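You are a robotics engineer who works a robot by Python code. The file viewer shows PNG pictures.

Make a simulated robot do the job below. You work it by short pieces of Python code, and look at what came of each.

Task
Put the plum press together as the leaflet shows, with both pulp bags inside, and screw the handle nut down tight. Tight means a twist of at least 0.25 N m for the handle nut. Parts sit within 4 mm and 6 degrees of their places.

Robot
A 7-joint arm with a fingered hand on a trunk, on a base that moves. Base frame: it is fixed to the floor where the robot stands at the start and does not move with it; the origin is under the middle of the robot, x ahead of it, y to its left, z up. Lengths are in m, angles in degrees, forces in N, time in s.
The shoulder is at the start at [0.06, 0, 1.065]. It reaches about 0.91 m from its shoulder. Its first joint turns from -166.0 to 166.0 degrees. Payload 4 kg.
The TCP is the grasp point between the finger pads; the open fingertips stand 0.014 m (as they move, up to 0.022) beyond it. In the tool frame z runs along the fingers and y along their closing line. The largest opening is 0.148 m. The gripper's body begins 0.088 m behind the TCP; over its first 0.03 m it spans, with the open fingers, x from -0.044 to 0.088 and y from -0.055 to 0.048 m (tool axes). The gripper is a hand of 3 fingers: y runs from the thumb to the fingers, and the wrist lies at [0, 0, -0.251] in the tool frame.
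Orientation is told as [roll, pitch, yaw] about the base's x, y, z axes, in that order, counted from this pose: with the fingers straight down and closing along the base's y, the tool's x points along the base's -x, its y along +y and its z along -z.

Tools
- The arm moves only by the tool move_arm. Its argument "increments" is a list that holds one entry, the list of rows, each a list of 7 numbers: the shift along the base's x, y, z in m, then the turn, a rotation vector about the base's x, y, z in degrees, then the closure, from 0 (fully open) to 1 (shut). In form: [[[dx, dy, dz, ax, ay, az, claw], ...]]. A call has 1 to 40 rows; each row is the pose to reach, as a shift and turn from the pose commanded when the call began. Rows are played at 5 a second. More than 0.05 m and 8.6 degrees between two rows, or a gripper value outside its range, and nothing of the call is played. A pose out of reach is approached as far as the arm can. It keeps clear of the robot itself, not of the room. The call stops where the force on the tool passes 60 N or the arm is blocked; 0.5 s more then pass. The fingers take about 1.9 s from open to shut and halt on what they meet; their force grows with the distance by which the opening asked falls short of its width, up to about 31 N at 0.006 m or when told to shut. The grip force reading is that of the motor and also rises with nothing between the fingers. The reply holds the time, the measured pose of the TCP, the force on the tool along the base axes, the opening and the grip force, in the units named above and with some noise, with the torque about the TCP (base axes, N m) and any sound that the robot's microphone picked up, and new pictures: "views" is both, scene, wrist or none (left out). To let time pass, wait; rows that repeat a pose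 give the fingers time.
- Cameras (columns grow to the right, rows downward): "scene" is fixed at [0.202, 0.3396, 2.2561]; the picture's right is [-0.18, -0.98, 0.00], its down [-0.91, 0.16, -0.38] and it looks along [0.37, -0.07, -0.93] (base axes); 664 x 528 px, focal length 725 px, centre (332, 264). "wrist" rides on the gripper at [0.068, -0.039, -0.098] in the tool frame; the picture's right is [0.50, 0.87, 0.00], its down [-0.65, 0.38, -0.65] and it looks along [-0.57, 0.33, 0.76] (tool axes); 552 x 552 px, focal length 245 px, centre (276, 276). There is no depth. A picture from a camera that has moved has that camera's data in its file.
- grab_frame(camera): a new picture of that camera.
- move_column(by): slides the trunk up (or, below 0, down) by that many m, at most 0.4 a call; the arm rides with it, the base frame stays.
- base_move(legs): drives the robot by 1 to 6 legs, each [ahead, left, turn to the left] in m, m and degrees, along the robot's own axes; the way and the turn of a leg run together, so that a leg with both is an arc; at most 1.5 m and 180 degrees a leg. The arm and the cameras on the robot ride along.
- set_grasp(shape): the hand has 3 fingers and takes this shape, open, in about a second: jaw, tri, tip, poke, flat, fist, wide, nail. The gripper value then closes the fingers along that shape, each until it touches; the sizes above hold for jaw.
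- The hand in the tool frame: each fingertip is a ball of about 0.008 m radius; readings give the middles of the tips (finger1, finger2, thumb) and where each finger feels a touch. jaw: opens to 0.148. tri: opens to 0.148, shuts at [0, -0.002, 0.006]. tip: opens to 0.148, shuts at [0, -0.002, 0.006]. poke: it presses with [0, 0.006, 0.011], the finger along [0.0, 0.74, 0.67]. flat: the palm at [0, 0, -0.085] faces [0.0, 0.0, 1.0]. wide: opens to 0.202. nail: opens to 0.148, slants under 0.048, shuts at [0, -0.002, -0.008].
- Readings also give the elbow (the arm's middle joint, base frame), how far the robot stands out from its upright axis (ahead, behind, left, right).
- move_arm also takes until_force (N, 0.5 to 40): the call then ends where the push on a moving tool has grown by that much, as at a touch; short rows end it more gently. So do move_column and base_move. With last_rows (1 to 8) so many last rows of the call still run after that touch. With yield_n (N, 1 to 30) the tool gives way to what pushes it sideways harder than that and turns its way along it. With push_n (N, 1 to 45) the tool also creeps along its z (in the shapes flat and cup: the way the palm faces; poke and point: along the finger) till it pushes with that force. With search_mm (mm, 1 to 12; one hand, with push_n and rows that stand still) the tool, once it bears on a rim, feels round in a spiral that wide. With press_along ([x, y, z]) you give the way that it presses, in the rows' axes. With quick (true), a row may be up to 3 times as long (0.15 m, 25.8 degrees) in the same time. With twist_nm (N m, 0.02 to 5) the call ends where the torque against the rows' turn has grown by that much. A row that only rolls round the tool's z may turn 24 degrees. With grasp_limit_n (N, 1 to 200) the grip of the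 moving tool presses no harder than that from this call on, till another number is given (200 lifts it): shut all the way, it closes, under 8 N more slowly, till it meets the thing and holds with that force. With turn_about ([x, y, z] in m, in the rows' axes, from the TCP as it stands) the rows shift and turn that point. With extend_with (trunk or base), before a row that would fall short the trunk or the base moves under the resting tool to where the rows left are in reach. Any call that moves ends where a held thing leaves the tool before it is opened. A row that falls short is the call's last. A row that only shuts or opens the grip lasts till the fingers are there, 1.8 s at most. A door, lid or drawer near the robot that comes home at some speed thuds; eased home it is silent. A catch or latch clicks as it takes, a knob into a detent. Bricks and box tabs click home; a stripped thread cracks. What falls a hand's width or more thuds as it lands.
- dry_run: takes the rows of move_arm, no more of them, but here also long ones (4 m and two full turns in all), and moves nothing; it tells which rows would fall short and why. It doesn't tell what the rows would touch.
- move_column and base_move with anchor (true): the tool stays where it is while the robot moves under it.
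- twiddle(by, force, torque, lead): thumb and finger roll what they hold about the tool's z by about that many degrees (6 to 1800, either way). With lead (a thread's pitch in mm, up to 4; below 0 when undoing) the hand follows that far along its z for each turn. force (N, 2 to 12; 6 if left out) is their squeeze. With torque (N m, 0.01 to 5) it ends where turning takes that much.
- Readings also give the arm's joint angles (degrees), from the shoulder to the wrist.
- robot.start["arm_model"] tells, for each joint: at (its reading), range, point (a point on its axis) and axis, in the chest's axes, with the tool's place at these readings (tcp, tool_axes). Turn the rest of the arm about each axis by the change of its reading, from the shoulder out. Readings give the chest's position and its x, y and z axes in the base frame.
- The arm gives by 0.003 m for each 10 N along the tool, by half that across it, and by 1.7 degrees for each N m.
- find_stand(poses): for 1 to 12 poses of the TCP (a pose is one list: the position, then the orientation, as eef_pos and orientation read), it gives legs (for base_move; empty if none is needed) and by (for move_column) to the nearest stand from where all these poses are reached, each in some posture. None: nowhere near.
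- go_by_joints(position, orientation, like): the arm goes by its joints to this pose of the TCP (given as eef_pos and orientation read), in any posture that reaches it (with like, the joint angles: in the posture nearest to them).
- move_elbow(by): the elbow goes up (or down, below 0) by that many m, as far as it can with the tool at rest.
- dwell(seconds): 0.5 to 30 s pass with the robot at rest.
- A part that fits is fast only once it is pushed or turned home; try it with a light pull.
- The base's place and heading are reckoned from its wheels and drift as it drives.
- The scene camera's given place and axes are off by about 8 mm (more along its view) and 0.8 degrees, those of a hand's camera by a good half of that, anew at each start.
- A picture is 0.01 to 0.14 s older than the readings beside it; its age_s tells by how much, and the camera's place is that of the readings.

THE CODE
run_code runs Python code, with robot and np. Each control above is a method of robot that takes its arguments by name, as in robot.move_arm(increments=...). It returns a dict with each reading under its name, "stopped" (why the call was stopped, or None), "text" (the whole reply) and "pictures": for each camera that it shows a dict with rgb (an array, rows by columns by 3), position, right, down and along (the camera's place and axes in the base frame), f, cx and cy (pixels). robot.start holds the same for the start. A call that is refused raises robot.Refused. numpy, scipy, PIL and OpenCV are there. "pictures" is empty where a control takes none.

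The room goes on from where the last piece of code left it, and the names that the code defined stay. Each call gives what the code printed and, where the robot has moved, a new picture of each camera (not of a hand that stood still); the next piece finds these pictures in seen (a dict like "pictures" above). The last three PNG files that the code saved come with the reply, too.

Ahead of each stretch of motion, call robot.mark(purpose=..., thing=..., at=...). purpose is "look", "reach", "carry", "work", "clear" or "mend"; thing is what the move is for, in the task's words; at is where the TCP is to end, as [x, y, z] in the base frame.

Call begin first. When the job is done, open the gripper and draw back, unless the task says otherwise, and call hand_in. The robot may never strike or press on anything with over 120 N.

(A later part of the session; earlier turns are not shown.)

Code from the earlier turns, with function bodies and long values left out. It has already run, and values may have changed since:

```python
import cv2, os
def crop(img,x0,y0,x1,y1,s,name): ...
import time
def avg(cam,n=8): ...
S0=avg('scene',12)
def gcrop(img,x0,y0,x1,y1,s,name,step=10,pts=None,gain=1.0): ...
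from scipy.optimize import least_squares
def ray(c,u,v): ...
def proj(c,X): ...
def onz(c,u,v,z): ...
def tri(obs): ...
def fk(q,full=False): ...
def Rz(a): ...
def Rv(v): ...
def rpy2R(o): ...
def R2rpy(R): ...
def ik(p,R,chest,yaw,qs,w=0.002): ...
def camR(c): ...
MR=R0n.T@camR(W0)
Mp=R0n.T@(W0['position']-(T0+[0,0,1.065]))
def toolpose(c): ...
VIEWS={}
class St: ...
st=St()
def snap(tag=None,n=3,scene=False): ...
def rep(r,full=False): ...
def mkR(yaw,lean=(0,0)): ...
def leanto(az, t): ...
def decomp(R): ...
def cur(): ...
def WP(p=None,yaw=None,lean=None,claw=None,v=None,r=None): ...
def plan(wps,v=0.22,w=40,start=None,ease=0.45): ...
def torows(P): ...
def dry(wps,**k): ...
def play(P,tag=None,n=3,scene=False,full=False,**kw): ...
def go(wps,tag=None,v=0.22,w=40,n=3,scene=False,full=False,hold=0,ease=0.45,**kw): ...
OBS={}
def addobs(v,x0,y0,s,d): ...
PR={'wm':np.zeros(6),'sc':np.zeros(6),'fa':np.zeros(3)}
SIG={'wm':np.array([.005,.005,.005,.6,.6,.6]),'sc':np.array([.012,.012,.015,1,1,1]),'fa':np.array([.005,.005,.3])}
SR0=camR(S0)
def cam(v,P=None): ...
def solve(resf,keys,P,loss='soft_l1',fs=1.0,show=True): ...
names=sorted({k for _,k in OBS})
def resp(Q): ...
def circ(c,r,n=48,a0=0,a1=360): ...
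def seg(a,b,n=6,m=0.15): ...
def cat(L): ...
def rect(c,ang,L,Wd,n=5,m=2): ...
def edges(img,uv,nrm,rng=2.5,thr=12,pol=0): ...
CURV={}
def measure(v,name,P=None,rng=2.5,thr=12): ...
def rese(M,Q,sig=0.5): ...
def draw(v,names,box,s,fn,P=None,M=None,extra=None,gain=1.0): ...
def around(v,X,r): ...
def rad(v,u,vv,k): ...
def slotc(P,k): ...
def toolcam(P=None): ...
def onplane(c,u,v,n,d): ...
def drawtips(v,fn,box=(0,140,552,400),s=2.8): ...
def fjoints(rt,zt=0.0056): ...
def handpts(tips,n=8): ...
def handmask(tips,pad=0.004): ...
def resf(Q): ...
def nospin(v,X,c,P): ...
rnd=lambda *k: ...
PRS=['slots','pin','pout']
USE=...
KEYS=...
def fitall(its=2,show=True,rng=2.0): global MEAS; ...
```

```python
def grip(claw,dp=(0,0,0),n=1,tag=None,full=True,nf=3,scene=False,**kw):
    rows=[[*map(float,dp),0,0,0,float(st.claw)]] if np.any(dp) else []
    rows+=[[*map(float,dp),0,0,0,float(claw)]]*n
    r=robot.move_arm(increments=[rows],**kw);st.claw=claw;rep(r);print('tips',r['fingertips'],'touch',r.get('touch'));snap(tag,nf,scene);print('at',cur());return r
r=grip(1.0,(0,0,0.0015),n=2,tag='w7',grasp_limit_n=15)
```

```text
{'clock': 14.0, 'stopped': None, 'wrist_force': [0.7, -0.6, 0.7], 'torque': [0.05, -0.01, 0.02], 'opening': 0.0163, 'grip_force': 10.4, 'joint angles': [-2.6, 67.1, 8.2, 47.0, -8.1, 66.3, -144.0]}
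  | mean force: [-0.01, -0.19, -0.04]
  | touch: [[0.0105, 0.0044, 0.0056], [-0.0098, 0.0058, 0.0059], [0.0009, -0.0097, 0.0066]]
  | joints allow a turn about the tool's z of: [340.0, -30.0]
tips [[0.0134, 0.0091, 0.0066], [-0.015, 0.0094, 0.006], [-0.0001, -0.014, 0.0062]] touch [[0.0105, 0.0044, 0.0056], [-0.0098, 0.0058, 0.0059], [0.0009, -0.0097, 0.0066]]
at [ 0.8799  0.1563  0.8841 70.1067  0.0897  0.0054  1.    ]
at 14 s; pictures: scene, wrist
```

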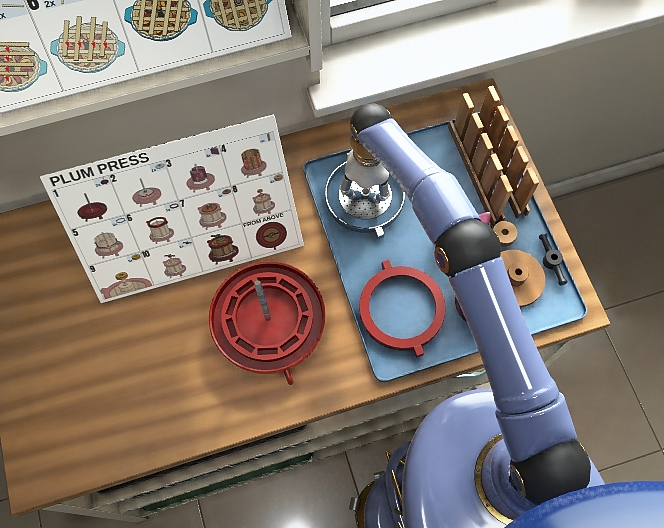

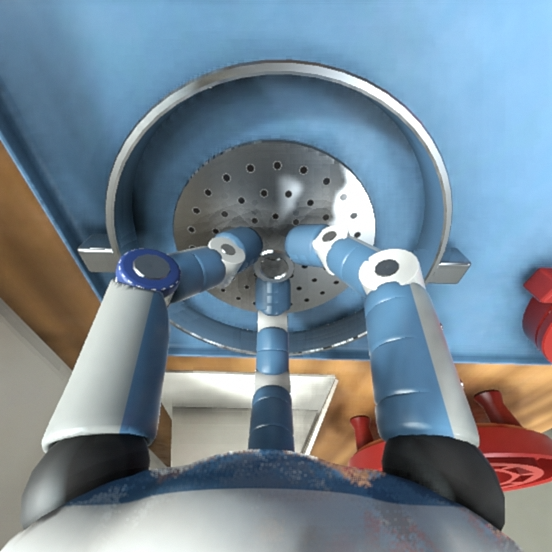

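```python
robot.mark(purpose='carry',thing='strainer plate',at=[0.637,0.393,1.02])
p=st.p.copy()
go([WP(p+[0,0,0.05],70,(0,0),1,v=0.1,r=0.02),WP([0.76,0.23,1.07],25)],'w8',n=5,scene=True,full=False)
print(st.last['fingertips'],st.last.get('touch'))
go([WP([0.675,0.28,1.137],-20)],'w9',n=6,scene=True)
for v,f in(('w8','a.png'),('w9','b.png')):
    VIEWS[v]['mask']=handmask(VIEWS[v]['tips']);gcrop(VIEWS[v]['rgb'],0,0,552,552,2.4,f,step=50)
```

```text
{'clock': 16.8, 'stopped': None, 'wrist_force': [0.4, 0.7, -1.0], 'torque': [-0.01, 0.02, 0.02], 'opening': 0.0164, 'grip_force': 15.2, 'joint angles': [-15.3, 35.2, 1.7, 73.1, -1.1, 71.7, -90.6]}
  | touch: [[0.0108, 0.0053, 0.0054], [-0.0083, 0.0062, 0.0051], [0.0015, -0.0091, 0.005]]
  | joints allow a turn about the tool's z of: [290.0, -90.0]
at [ 0.7603  0.2289  1.0731 24.7096 -0.0449  0.0756  1.    ] err mm [ 0.3 -1.1  3.1] deg [-0.29 -0.04  0.08]
[[0.0138, 0.0086, 0.0052], [-0.0143, 0.0074, 0.0046], [0.0, -0.0143, 0.0051]] [[0.0108, 0.0053, 0.0054], [-0.0083, 0.0062, 0.0051], [0.0015, -0.0091, 0.005]]
{'clock': 18.9, 'stopped': None, 'wrist_force': [0.6, 1.0, -1.1], 'torque': [-0.02, -0.01, 0.01], 'opening': 0.0159, 'grip_force': 14.7, 'joint angles': [-29.1, 23.9, -4.6, 80.0, 1.8, 76.3, -38.6]}
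  | touch: [[0.011, 0.0037, 0.0057], [-0.0087, 0.0064, 0.0061], [0.0009, -0.0089, 0.0065]]
  | joints allow a turn about the tool's z of: [250.0, -140.0]
at [  0.6759   0.2816   1.1338 -19.9306  -0.2023   0.2395   1.    ] err mm [ 0.9  1.6 -3.2] deg [ 0.07 -0.16  0.16]
at 19 s; pictures: scene, wrist, a.png, b.png
```

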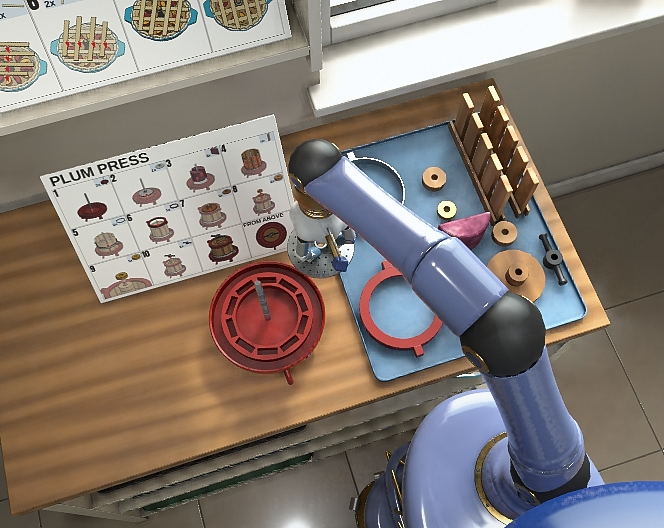

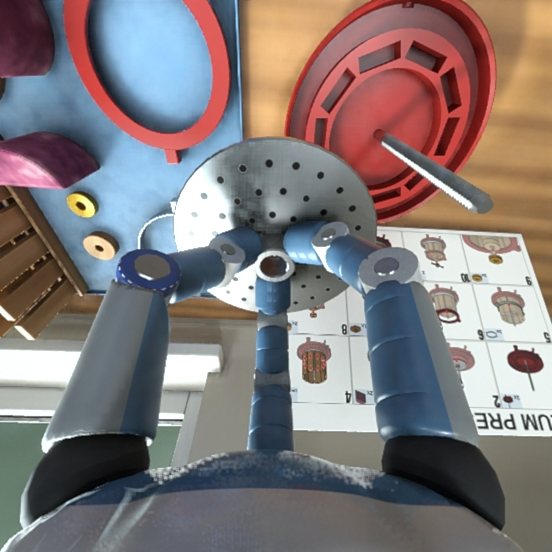

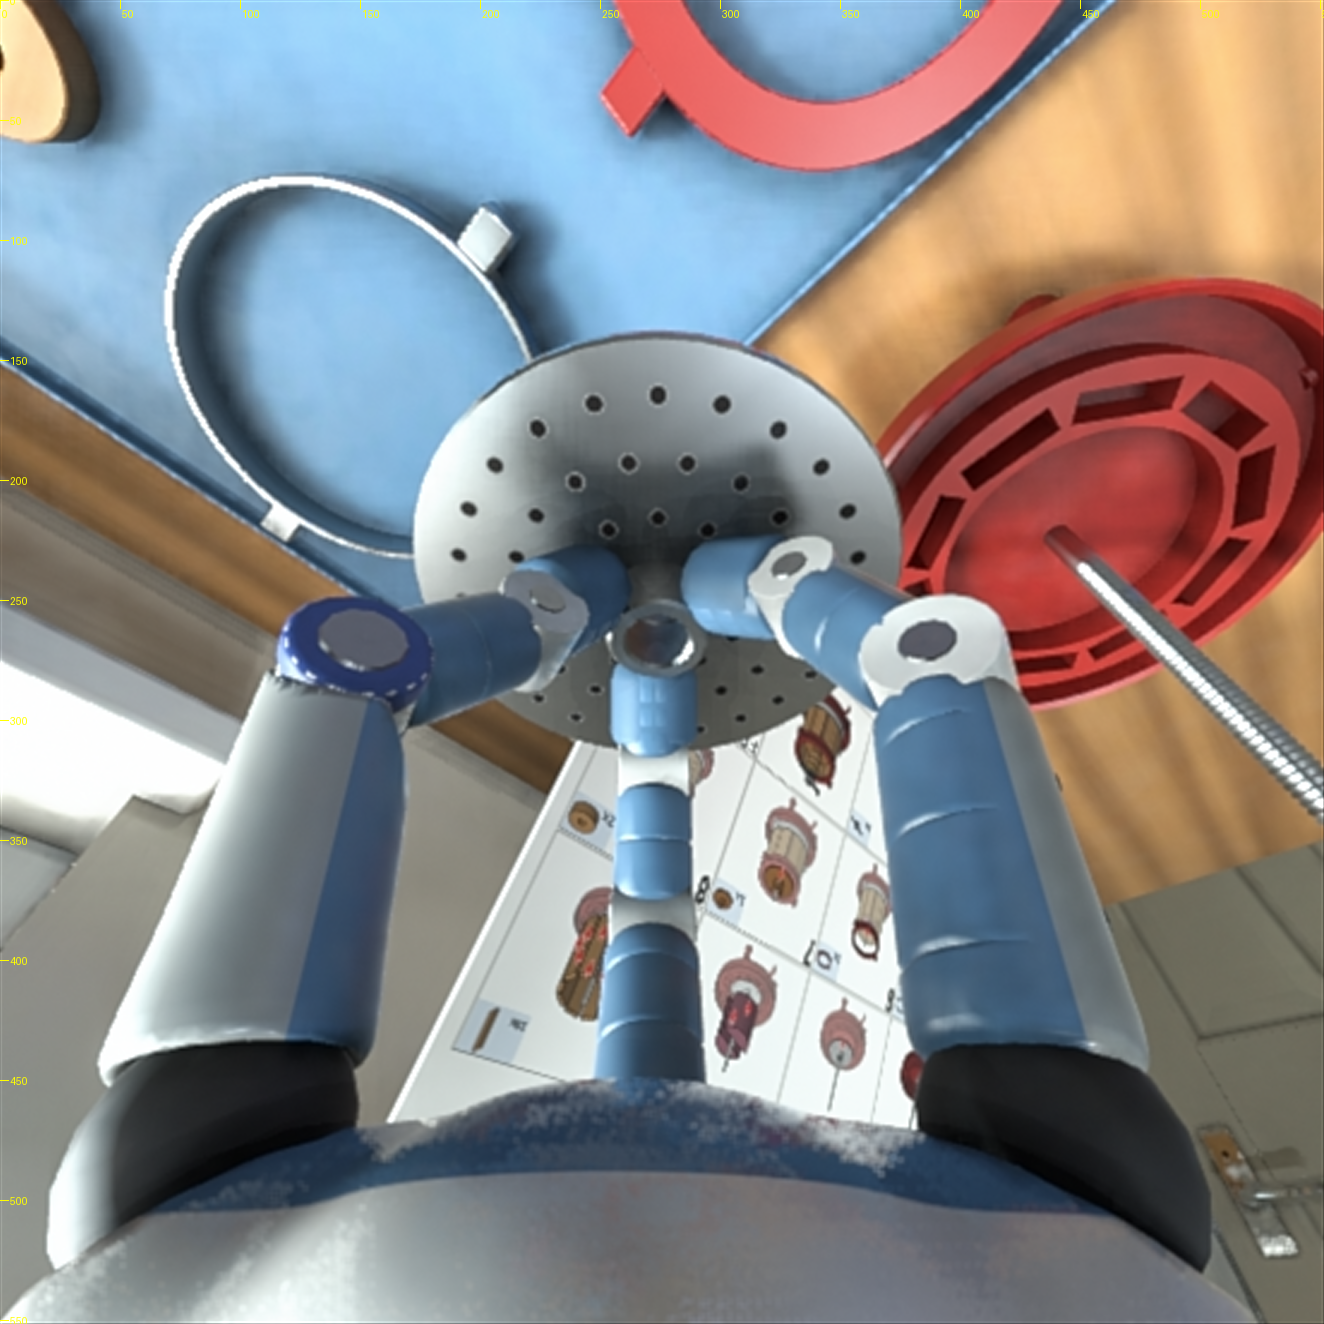

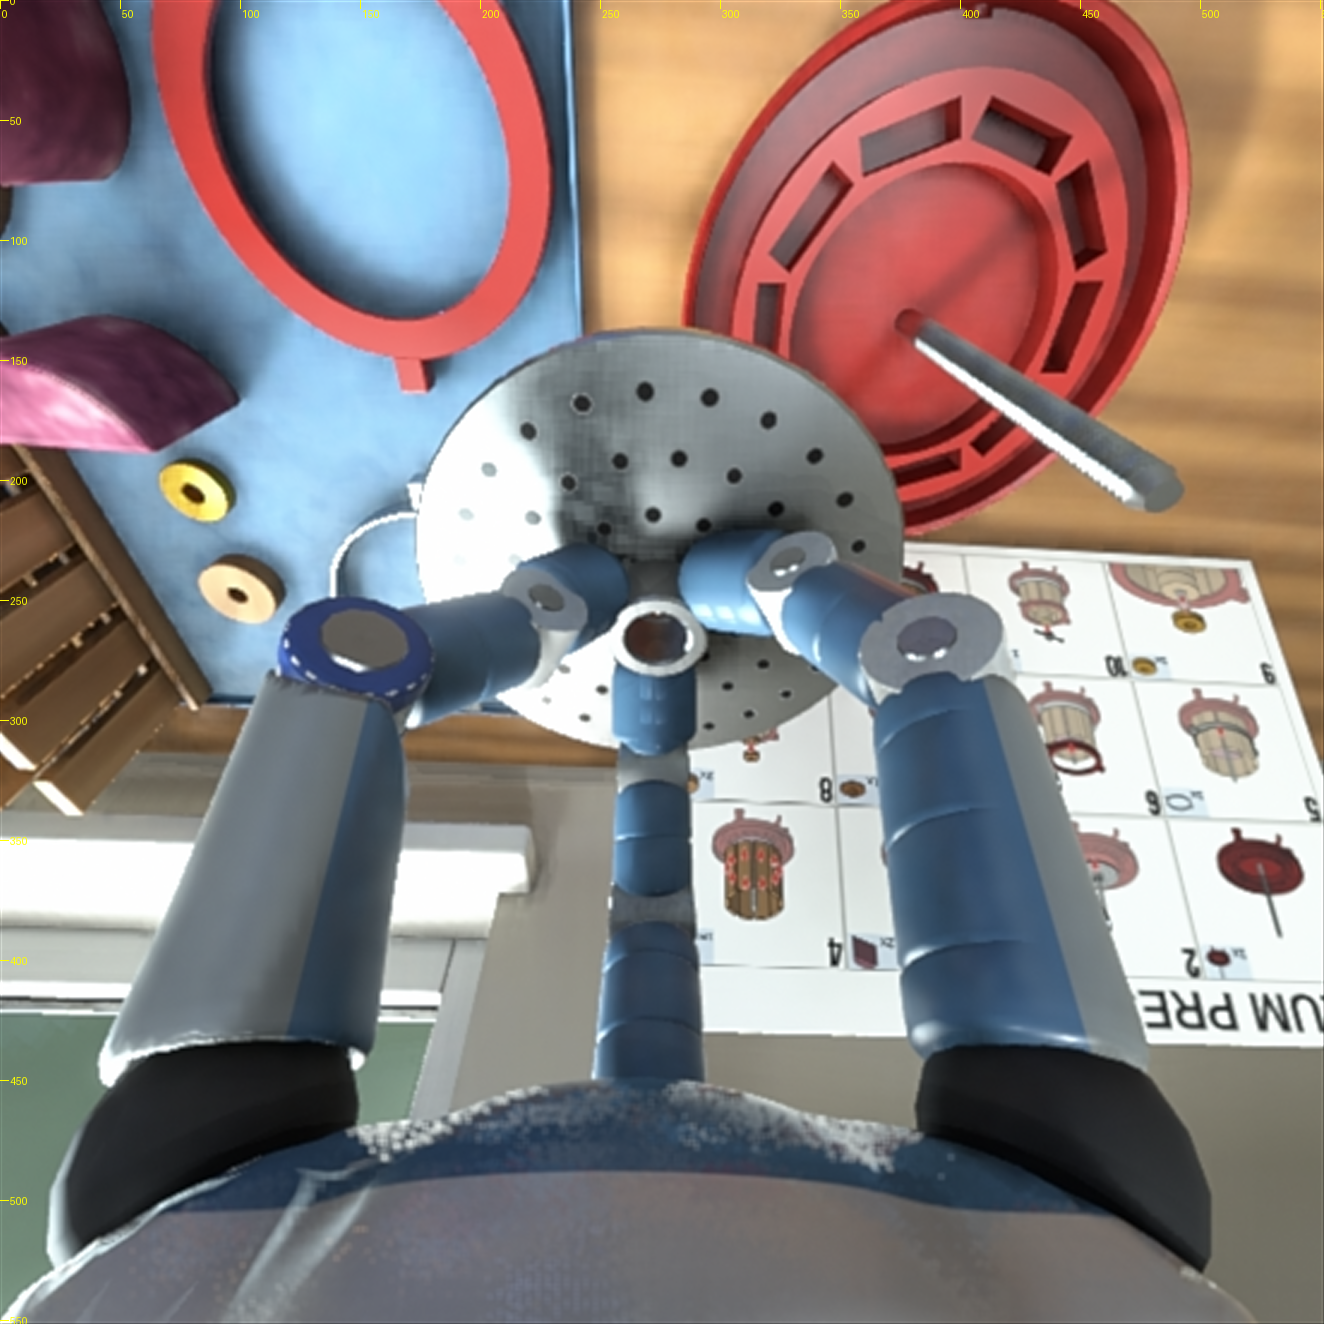

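```python
print(st.last['eef_pos'],st.p,fk(np.array(st.last['joint angles']))[0]@np.array(st.last['chest axes'])+st.last['chest position'])
dz=-0.0339
PR['wm'][2]-=dz;PR['sc'][2]+=dz
for k in names:PR['p_'+k][2]+=dz
for k in('press','ring','disk'):PR[k][2]+=dz
PR['pdisk'][0]+=dz
PR['hoop']=np.array([0.8770,0.1545,0.8815]);PR['r_hoop']=np.array([0.0825,0.0795]);PR['hoopb']=np.array([0.865])
def cam(v,P=None):
    P=P or PR
    w=VIEWS[v] if isinstance(v,str) else v
    if w['kind']=='s':
        R=SR0@Rv(P['sc'][3:]);p=S0['position']+P['sc'][:3];f=725.3;cx,cy=331.5,263.5
    else:
        tR,tp=w['tR'],w['tp']
        if isinstance(v,str) and 'd_'+v in P:
            d=P['d_'+v];tR=Rv(d[3:])@tR;tp=tp+d[:3]
        R=tR@MR@Rv(P['wm'][3:]);p=tp+tR@(Mp+P['wm'][:3]);f=245.;cx=cy=275.5
        if isinstance(v,str) and v in('w0','w1'):
            A=Rz(P['fa'][2]);R=A@R;p=A@p+[P['fa'][0],P['fa'][1],0]
    return dict(position=p,right=R[:,0],down=R[:,1],along=R[:,2],f=f,cx=cx,cy=cy)
def solve(resf_,keys,P,show=True,extra=None):
    sz=[np.size(P[k]) for k in keys];ix=np.r_[0,np.cumsum(sz)]
    def un(x):
        Q=dict(P)
        for k,a,b in zip(keys,ix[:-1],ix[1:]):Q[k]=x[a:b]
        return Q
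    def f(x):
        Q=un(x);r=resf_(Q);r=np.sign(r)*np.sqrt(np.log1p(r*r))
        return np.concatenate([r]+[Q[k]/SIG[k] for k in keys if k in SIG]+([extra(Q)] if extra else []))
    s=least_squares(f,np.concatenate([np.ravel(P[k]) for k in keys]).astype(float),x_scale='jac',max_nfev=25)
    P.update(un(s.x));sd=np.sqrt(np.abs(np.diag(np.linalg.pinv(s.jac.T@s.jac))))
    if show:
        for k,a,b in zip(keys,ix[:-1],ix[1:]):
            if show is True or k in show:print(k,P[k],'+-',sd[a:b])
    return s
def addview(v):
    PR['d_'+v]=np.zeros(6);SIG['d_'+v]=np.array([.0005]*3+[.06]*3)
    if 'd_'+v not in KEYS:KEYS.append('d_'+v)
for v in('w5','w6','w7'):VIEWS[v]['mask']=handmask(VIEWS[v]['tips'])
for v in('w8','w9'):
    m=VIEWS[v]['mask'].astype(np.uint8);cv2.ellipse(m,(274,224),(107,93),0,0,360,1,-1);VIEWS[v]['hm']=VIEWS[v]['mask'];VIEWS[v]['mask']=m>0
USE['w6']=['disk'];USE['w8']=PRS+['ring_i','ring_o'];USE['w9']=PRS+['ring_i','ring_o']+rnd('blockB','washer')
for v in USE:
    if v!='s0':addview(v)
draw('w9',USE['w9'],(40,0,520,270),3.2,'a.png',extra=[PR['p_spin_top'],PR['p_spin_bot']]);draw('w8',USE['w8'],(240,0,552,320),4,'b.png',extra=[PR['p_spin_bot']])
```

```text
[0.6767, 0.2807, 1.1339] [0.6759 0.2816 1.1338] [0.6758 0.2789 1.1356]
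at 19 s; pictures: a.png, b.png
```

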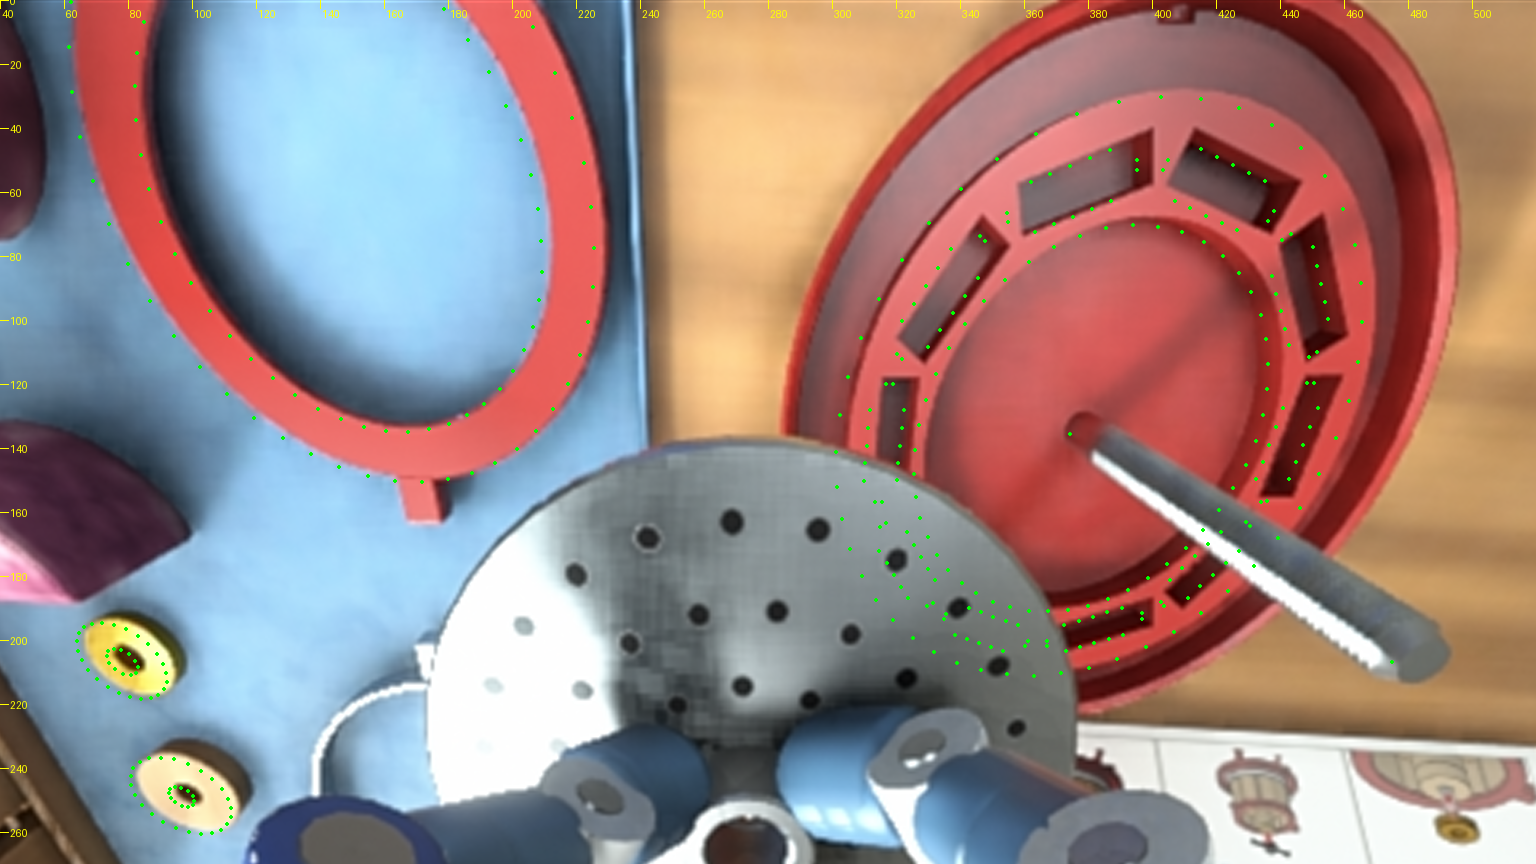

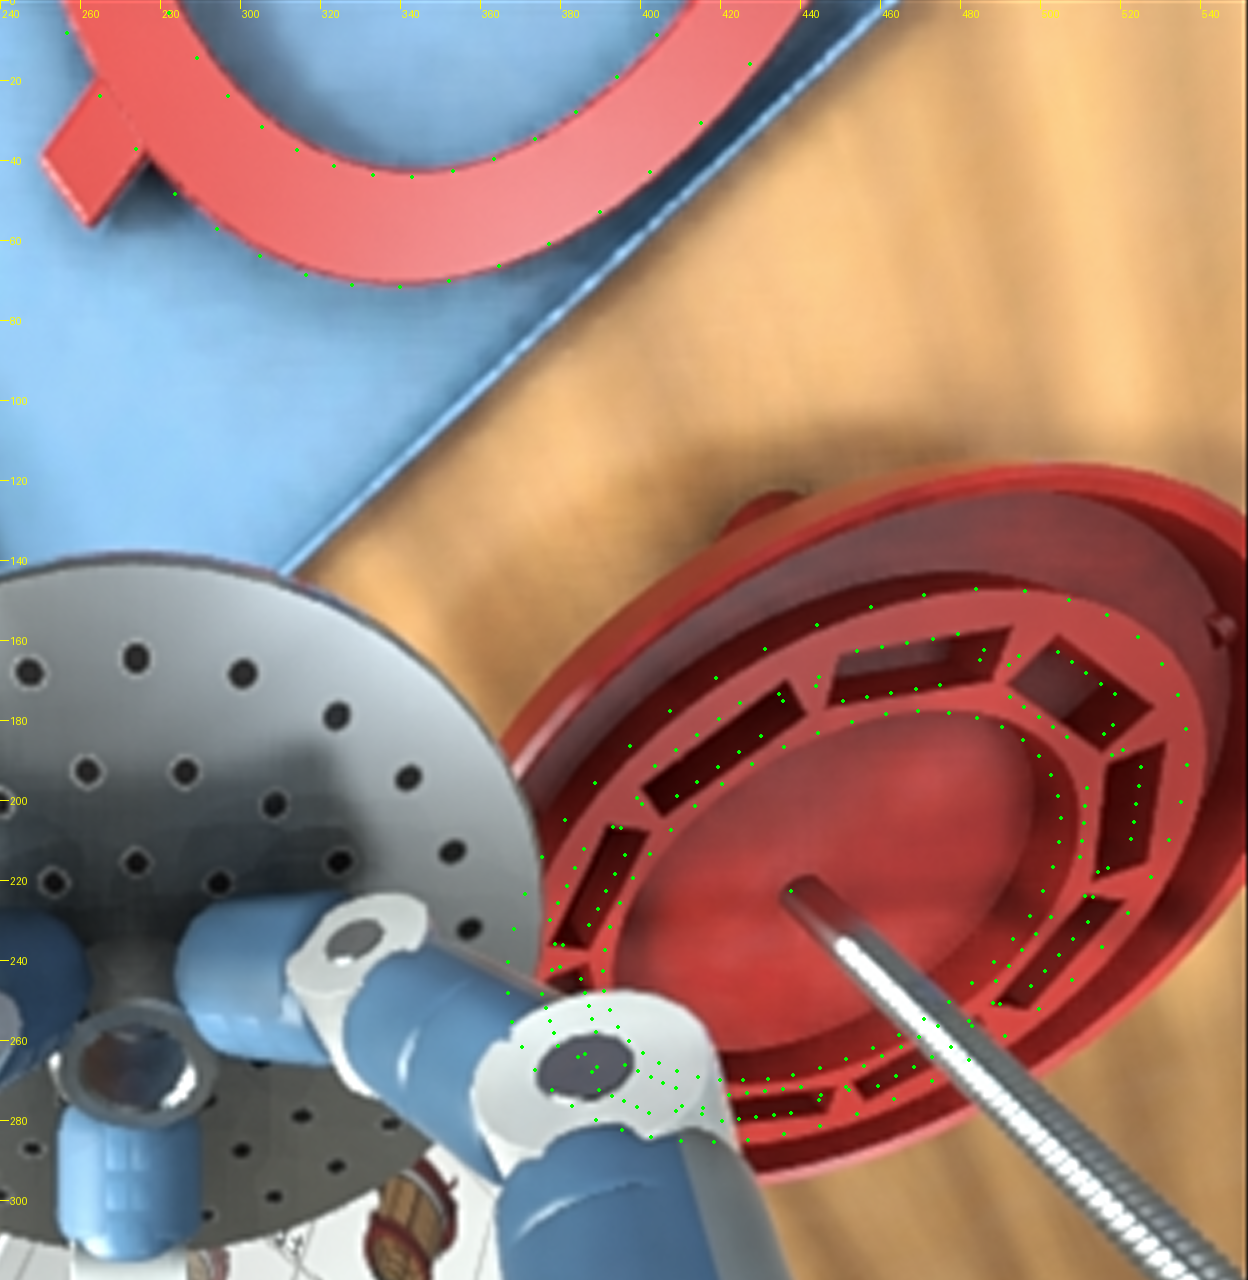

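```python
addobs('w9',40,0,3.2,dict(spin_top=(1421,657),spin_bot=(1084,428),washer=(130,657),blockB=(188,794),ringear_f=(422,499)))
addobs('w8',240,0,4,dict(spin_bot=(801,892),ringear_f=(97,153)))
for v in USE:
    if v!='s0':SIG['d_'+v]=np.array([.0015]*3+[.1]*3)
def xtra(Q): return np.array([(Q['disk'][2]-0.8682)/0.0005])
PK=['wm','sc','fa']+['p_'+k for k in names]+['d_'+v for v in USE if v!='s0']
solve(lambda Q:np.r_[resp(Q),resf(Q)],PK,PR,show=['wm','sc','fa','p_spin_top','p_spin_bot']+['d_'+v for v in USE],extra=lambda Q:np.array([(Q['p_strainer'][2]-0.8817)/0.0005]))
rr=resp(PR).reshape(-1,2)*0.3;print(np.sqrt((rr**2).mean()))
for (o,e) in zip(OBS,rr):
    if np.abs(e).max()>0.6:print(o,e)
```

```text
wm [ 0.0016  0.0018 -0.0015  0.1596 -0.0615 -0.0914] +- [0.0019 0.0011 0.0021 0.1613 0.1764 0.2849]
sc [ 0.0071  0.0009 -0.0194 -0.6877 -0.3028  0.2428] +- [0.0057 0.0065 0.0061 0.2119 0.2616 0.2919]
fa [-0.0009 -0.0002 -0.1017] +- [0.0022 0.0025 0.1312]
p_spin_bot [0.6358 0.3965 0.9089] +- [0.0015 0.0016 0.0018]
p_spin_top [0.6362 0.396  1.1012] +- [0.0017 0.0017 0.002 ]
d_w0 [-0.0001 -0.      0.0001  0.026   0.0018 -0.0107] +- [0.0014 0.0014 0.0011 0.0862 0.085  0.0951]
d_w1 [ 0.  0.  0. -0.  0. -0.] +- [0.0015 0.0015 0.0015 0.1    0.1    0.1   ]
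d_w2 [-0.0005 -0.0003 -0.0001 -0.035   0.0195  0.01  ] +- [0.0011 0.0011 0.001  0.0843 0.0862 0.073 ]
d_w3 [-0.0003  0.0002  0.0007  0.0113  0.04   -0.062 ] +- [0.0008 0.0008 0.0008 0.0916 0.0913 0.07  ]
d_w4 [ 0.0005  0.0012 -0.      0.0126 -0.0237  0.025 ] +- [0.0009 0.0009 0.0011 0.0993 0.0983 0.095 ]
d_w5 [ 0.0006 -0.0002 -0.0002 -0.0006 -0.0013 -0.0003] +- [0.001  0.0011 0.0014 0.1    0.1    0.1   ]
d_w6 [ 0. -0. -0. -0.  0.  0.] +- [0.0015 0.0015 0.0015 0.1    0.1    0.1   ]
d_w8 [ 0.0005  0.0005 -0.0007  0.0026 -0.0166  0.0364] +- [0.0009 0.0009 0.0009 0.0973 0.0978 0.0832]
d_w9 [-0.0007 -0.0014  0.0004 -0.0276 -0.0092 -0.0115] +- [0.0011 0.001  0.0009 0.0938 0.0916 0.0745]
0.14171699599627385
at 19 s; pictures: none, as the robot has not moved
```

```python
PR['press'][:3]=[0.636,0.3962,0.925];PR['disk'][:3]=[*PR['p_strainer'][:2],0.8682];PR['ring']=(PR['p_ringear_f']+PR['p_ringear_n'])/2
for v in USE:
    if v!='s0':SIG['d_'+v]=np.array([.001]*3+[.08]*3)
def fitall(its=2,show=True,rng=2.0,keys=None):
    global MEAS
    for it in range(its):
        MEAS=[measure(v,n,rng=rng) for v in USE for n in USE[v]];MEAS=[m for m in MEAS if m['ok'].any()]
        s=solve(lambda Q:np.r_[resp(Q),resf(Q),rese(MEAS,Q,0.8)],keys or KEYS,PR,show=show if it==its-1 else False,extra=xtra)
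    print({(m['v'],m['name']):round(float(np.median(np.abs(rese([m],PR,1)))),2) for m in MEAS if np.median(np.abs(rese([m],PR,1)))>0.4})
t=time.time();fitall(3,rng=2.5);print(time.time()-t)
draw('w9',USE['w9'],(40,0,520,270),3.2,'a.png',extra=[PR['p_spin_top'],PR['p_spin_bot']])
```

```text
wm [ 0.0023  0.0018 -0.0008  0.1707 -0.1673  0.024 ] +- [0.0011 0.0006 0.001  0.0708 0.1301 0.1804]
sc [ 0.0062  0.0001 -0.0244 -0.5862 -0.294   0.3278] +- [0.0033 0.0039 0.0034 0.1208 0.1543 0.2019]
fa [ 0.0004  0.0002 -0.0629] +- [0.0013 0.0017 0.0837]
p_blockA [ 0.7376 -0.1049  0.882 ] +- [0.0014 0.0013 0.0012]
p_blockB [0.8863 0.0072 0.8814] +- [0.0011 0.0012 0.0009]
p_hoopear_f [0.9687 0.1692 0.8811] +- [0.0013 0.0012 0.0016]
p_hoopear_n [0.7849 0.1457 0.8797] +- [0.0007 0.001  0.001 ]
p_nut [ 0.6641 -0.1842  0.8898] +- [0.0017 0.0015 0.0014]
p_plate [ 0.6407 -0.1003  0.906 ] +- [0.0014 0.0013 0.0012]
p_ringear_f [0.7112 0.1464 0.8815] +- [0.0007 0.0009 0.0008]
p_ringear_n [0.528  0.1222 0.8818] +- [0.001  0.0013 0.0011]
p_spin_bot [0.6358 0.3967 0.9077] +- [0.0009 0.0011 0.0011]
p_spin_top [0.6356 0.3944 1.1026] +- [0.001  0.0011 0.0012]
p_stL0 [ 0.7888 -0.096   0.9989] +- [0.0016 0.0013 0.0015]
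p_stL1 [ 0.8376 -0.0897  0.9988] +- [0.0017 0.0013 0.0015]
p_stL2 [ 0.8863 -0.0833  0.9986] +- [0.0017 0.0013 0.0014]
p_stL3 [ 0.9351 -0.0769  0.9985] +- [0.0017 0.0014 0.0014]
p_stL4 [ 0.9835 -0.0704  0.9988] +- [0.0018 0.0015 0.0015]
p_stR0 [ 0.7954 -0.1498  0.9998] +- [0.0019 0.0014 0.0015]
p_stR1 [ 0.8452 -0.144   0.9984] +- [0.0018 0.0015 0.0015]
p_strainer [0.8799 0.158  0.8814] +- [0.0006 0.001  0.0008]
p_washer [ 0.8118 -0.0024  0.8753] +- [0.0011 0.0011 0.0009]
press [  0.6362   0.3953   0.9259 172.2076] +- [0.0009 0.001  0.0008 0.2202]
slot [0.0701 0.0373 0.0123] +- [0.0002 0.0002 0.0001]
pring [0.0592 0.0862] +- [0.0002 0.0002]
ring [0.6197 0.1344 0.8832] +- [0.0008 0.0011 0.0008]
r_ring [0.0836 0.0654] +- [0.0003 0.0002]
disk [0.8796 0.1576 0.8682 0.0552] +- [0.0006 0.001  0.0005 0.0002]
pdisk [0.877  0.0593] +- [0.0014 0.0003]
r_blockA [0.0248 0.0064] +- [0.0002 0.0003]
r_blockB [0.0248 0.0063] +- [0.0002 0.0002]
r_washer [0.0195 0.0067] +- [0.0001 0.0002]
r_nut [0.0165 0.0062] +- [0.0002 0.0002]
r_plate [0.0194 0.0064] +- [0.0002 0.0002]
d_w0 [-0.0006  0.      0.0002  0.0015  0.0378  0.0279] +- [0.0008 0.0008 0.0006 0.0563 0.0596 0.062 ]
d_w1 [ 0.0006 -0.      0.0001  0.0344  0.0017 -0.0327] +- [0.0008 0.0008 0.0007 0.0601 0.0639 0.0622]
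d_w2 [-0.0003 -0.0001 -0.0003  0.0052  0.0452  0.0426] +- [0.0007 0.0007 0.0006 0.0578 0.0623 0.0491]
d_w3 [-0.0006  0.0002  0.0009  0.0336  0.0461 -0.0245] +- [0.0005 0.0005 0.0004 0.0644 0.0671 0.0478]
d_w4 [ 0.0002  0.001   0.0003  0.0158 -0.0084 -0.0175] +- [0.0005 0.0005 0.0006 0.0777 0.0754 0.0656]
d_w5 [ 0.0001  0.     -0.0006  0.0019 -0.0024 -0.    ] +- [0.0006 0.0005 0.0006 0.0795 0.0795 0.08  ]
d_w6 [ 0.001  -0.0002  0.0005  0.0048  0.0003 -0.0002] +- [0.0006 0.0005 0.0007 0.0792 0.0796 0.08  ]
d_w8 [ 0.0001  0.0005 -0.0016 -0.0691 -0.0689 -0.0083] +- [0.0006 0.0005 0.0005 0.0676 0.0725 0.0577]
d_w9 [-0.0005 -0.0014  0.0007 -0.036  -0.0393 -0.0063] +- [0.0007 0.0007 0.0005 0.0621 0.0665 0.0476]
{('w8', 'ring_i'): 0.41}
87.21693420410156
at 19 s; pictures: a.png
```

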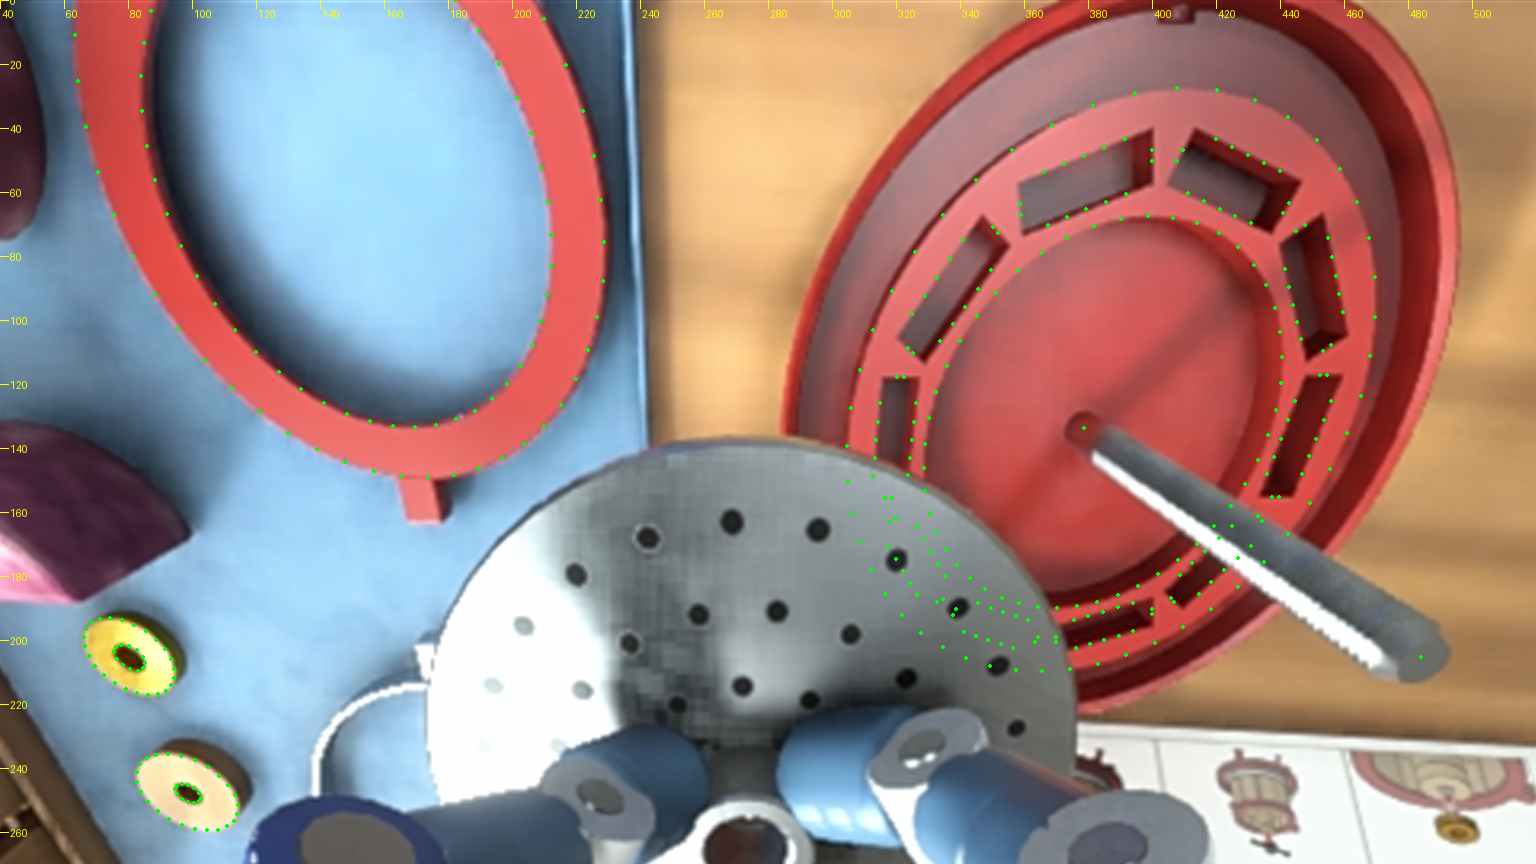

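```python
def tool2w(v,P,X,T=None):
    w=VIEWS[v];d=P.get('d_'+v,np.zeros(6));R=Rv(d[3:])@w['tR'];p=w['tp']+d[:3]
    return (X@R.T+p) if T is None else (X@R.T+p,T@R.T)
FL=np.diag([1.,-1,-1])
def held(v,key,shape):
    # shape(P) gives points in the part's frame (z up); key holds its place in the tool frame and its turn
    def f(P):
        X,T=shape(P);R=Rv(P[key][3:6])@FL
        return tool2w(v,P,X@R.T+P[key][:3],T@R.T)
    return f
PR['hs']=np.array([0,0,0.0155,0,0,0.]);SIG['hs']=np.array([1,1,1,5,5,.01])
for v in('w9',):
    CURV['hs_d']=dict(f=held(v,'hs',lambda P:circ([0,0,0],0.0549,72)),side=-1)
    CURV['hs_n']=dict(f=held(v,'hs',lambda P:circ([0,0,-0.003],0.0552,72)),side=1)
    CURV['hs_h']=dict(f=held(v,'hs',lambda P:circ([0,0,0.0135],0.0105,24)))
    CURV['hs_i']=dict(f=held(v,'hs',lambda P:circ([0,0,0.0135],0.0072,24)))
draw('w9',['hs_d','hs_n','hs_h','hs_i'],(160,125,390,320),6,'a.png')
draw('w9',[],(440,170,510,230),14,'b.png',extra=np.r_[circ(PR['p_spin_top'],0.0035,12)[0],circ(PR['p_spin_top']-[0,0,0.004],0.005,12)[0],circ(PR['p_spin_top']-[0,0,0.03],0.005,12)[0]])
```

```text
at 19 s; pictures: a.png, b.png
```

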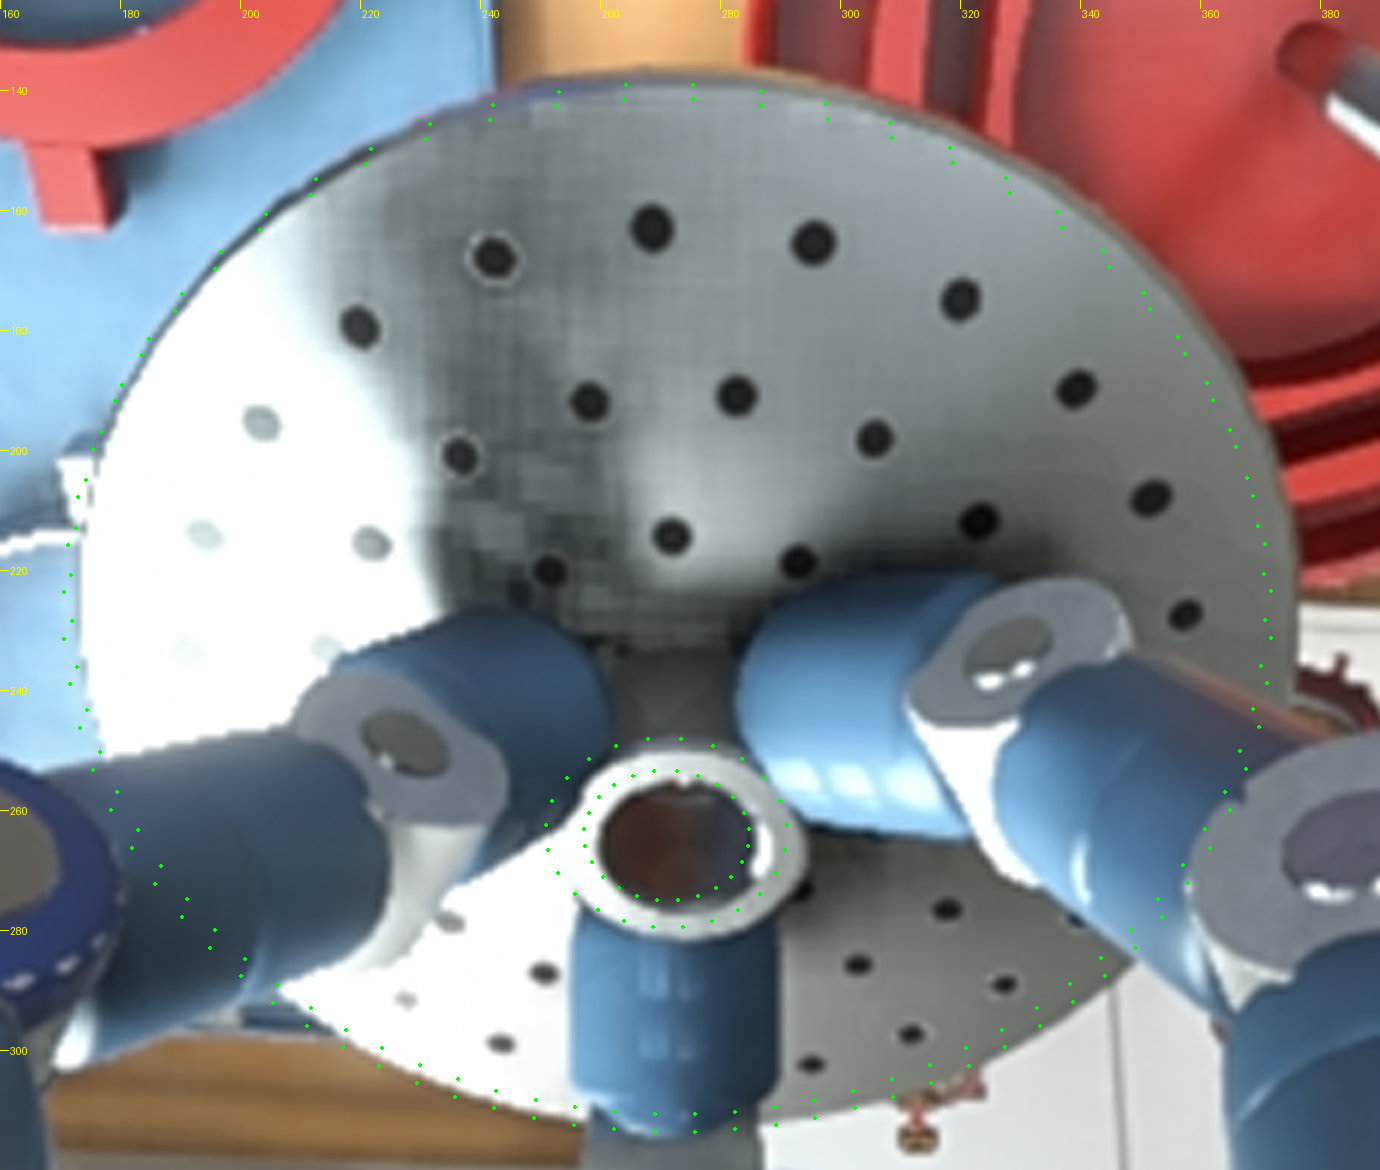

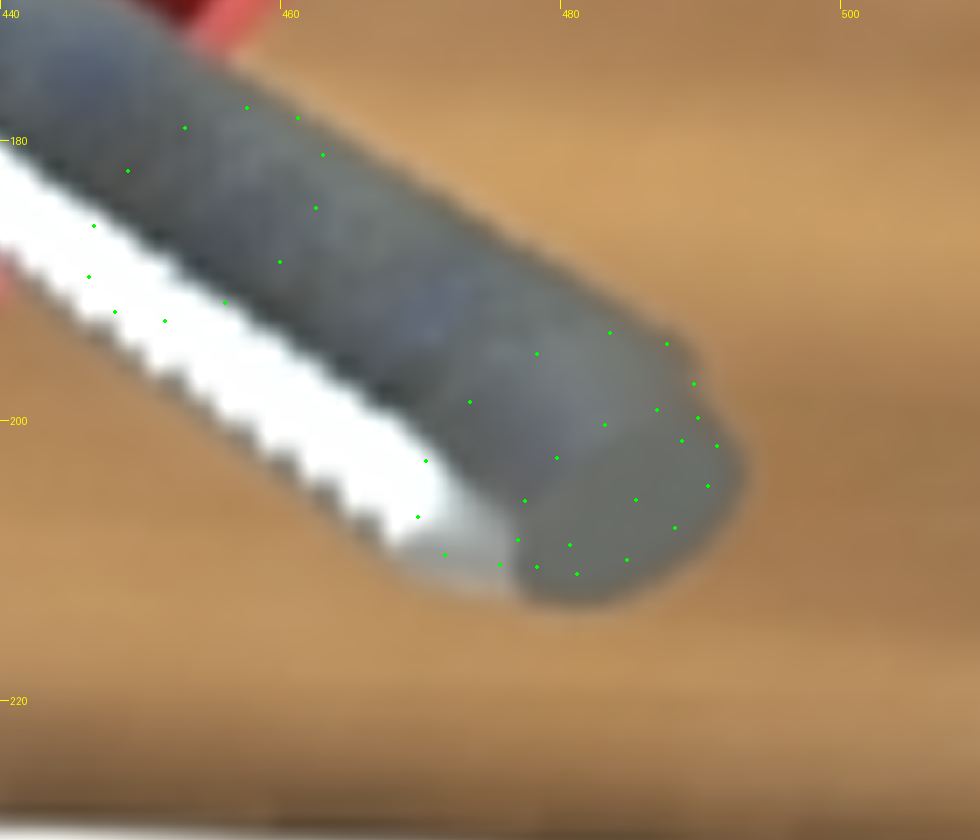

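```python
OBS[('w9','spin_top')]=(485,206.4)
solve(resp,['p_spin_top'],PR)
def fitheld(v,key,curves,rngs=(5,3,2),keys=None,thr=8,show=True):
    keep=VIEWS[v].get('mask');VIEWS[v]['mask']=VIEWS[v].get('hm',keep)
    for i,g in enumerate(rngs):
        M=[measure(v,n,rng=g,thr=thr) for n in curves];M=[m for m in M if m['ok'].any()]
        solve(lambda Q:rese(M,Q,max(.5,g/4)),keys or [key],PR,show=show and i==len(rngs)-1)
    VIEWS[v]['mask']=keep
    if show:print({m['name']:(int(m['ok'].sum()),round(float(np.median(np.abs(rese([m],PR,1)))),2)) for m in M})
PR['hsr']=np.array([0.0105,0.007,0.0135])
CURV['hs_h']=dict(f=held('w9','hs',lambda P:circ([0,0,P['hsr'][2]],P['hsr'][0],24)),side=-1)
CURV['hs_i']=dict(f=held('w9','hs',lambda P:circ([0,0,P['hsr'][2]],P['hsr'][1],24)))
VIEWS['w9']['hm']=handmask(VIEWS['w9']['tips'],0.001);VIEWS['w9']['hm'][245:285,250:298]=False
fitheld('w9','hs',['hs_d','hs_n'])
fitheld('w9','hs',['hs_d','hs_n','hs_h','hs_i'],keys=['hs','hsr'],rngs=(3,2))
draw('w9',['hs_d','hs_n','hs_h','hs_i'],(160,125,390,320),6,'a.png')
```

```text
p_spin_top [0.6357 0.3942 1.1038] +- [0.0002 0.0005 0.0006]
hs [ 0.002   0.001   0.0148  0.0113  0.0928 -0.    ] +- [0.0001 0.0001 0.0002 0.2626 0.2624 0.01  ]
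{'hs_d': (30, 0.13), 'hs_n': (17, 0.47)}
hs [ 0.0018  0.0008  0.0152 -0.6186  0.0415 -0.    ] +- [0.0001 0.0001 0.0003 0.2167 0.2871 0.01  ]
hsr [0.0102 0.0072 0.0163] +- [0.0001 0.0001 0.0003]
{'hs_d': (30, 0.28), 'hs_n': (17, 0.35), 'hs_h': (11, 0.24), 'hs_i': (24, 0.13)}
at 19 s; pictures: a.png
```

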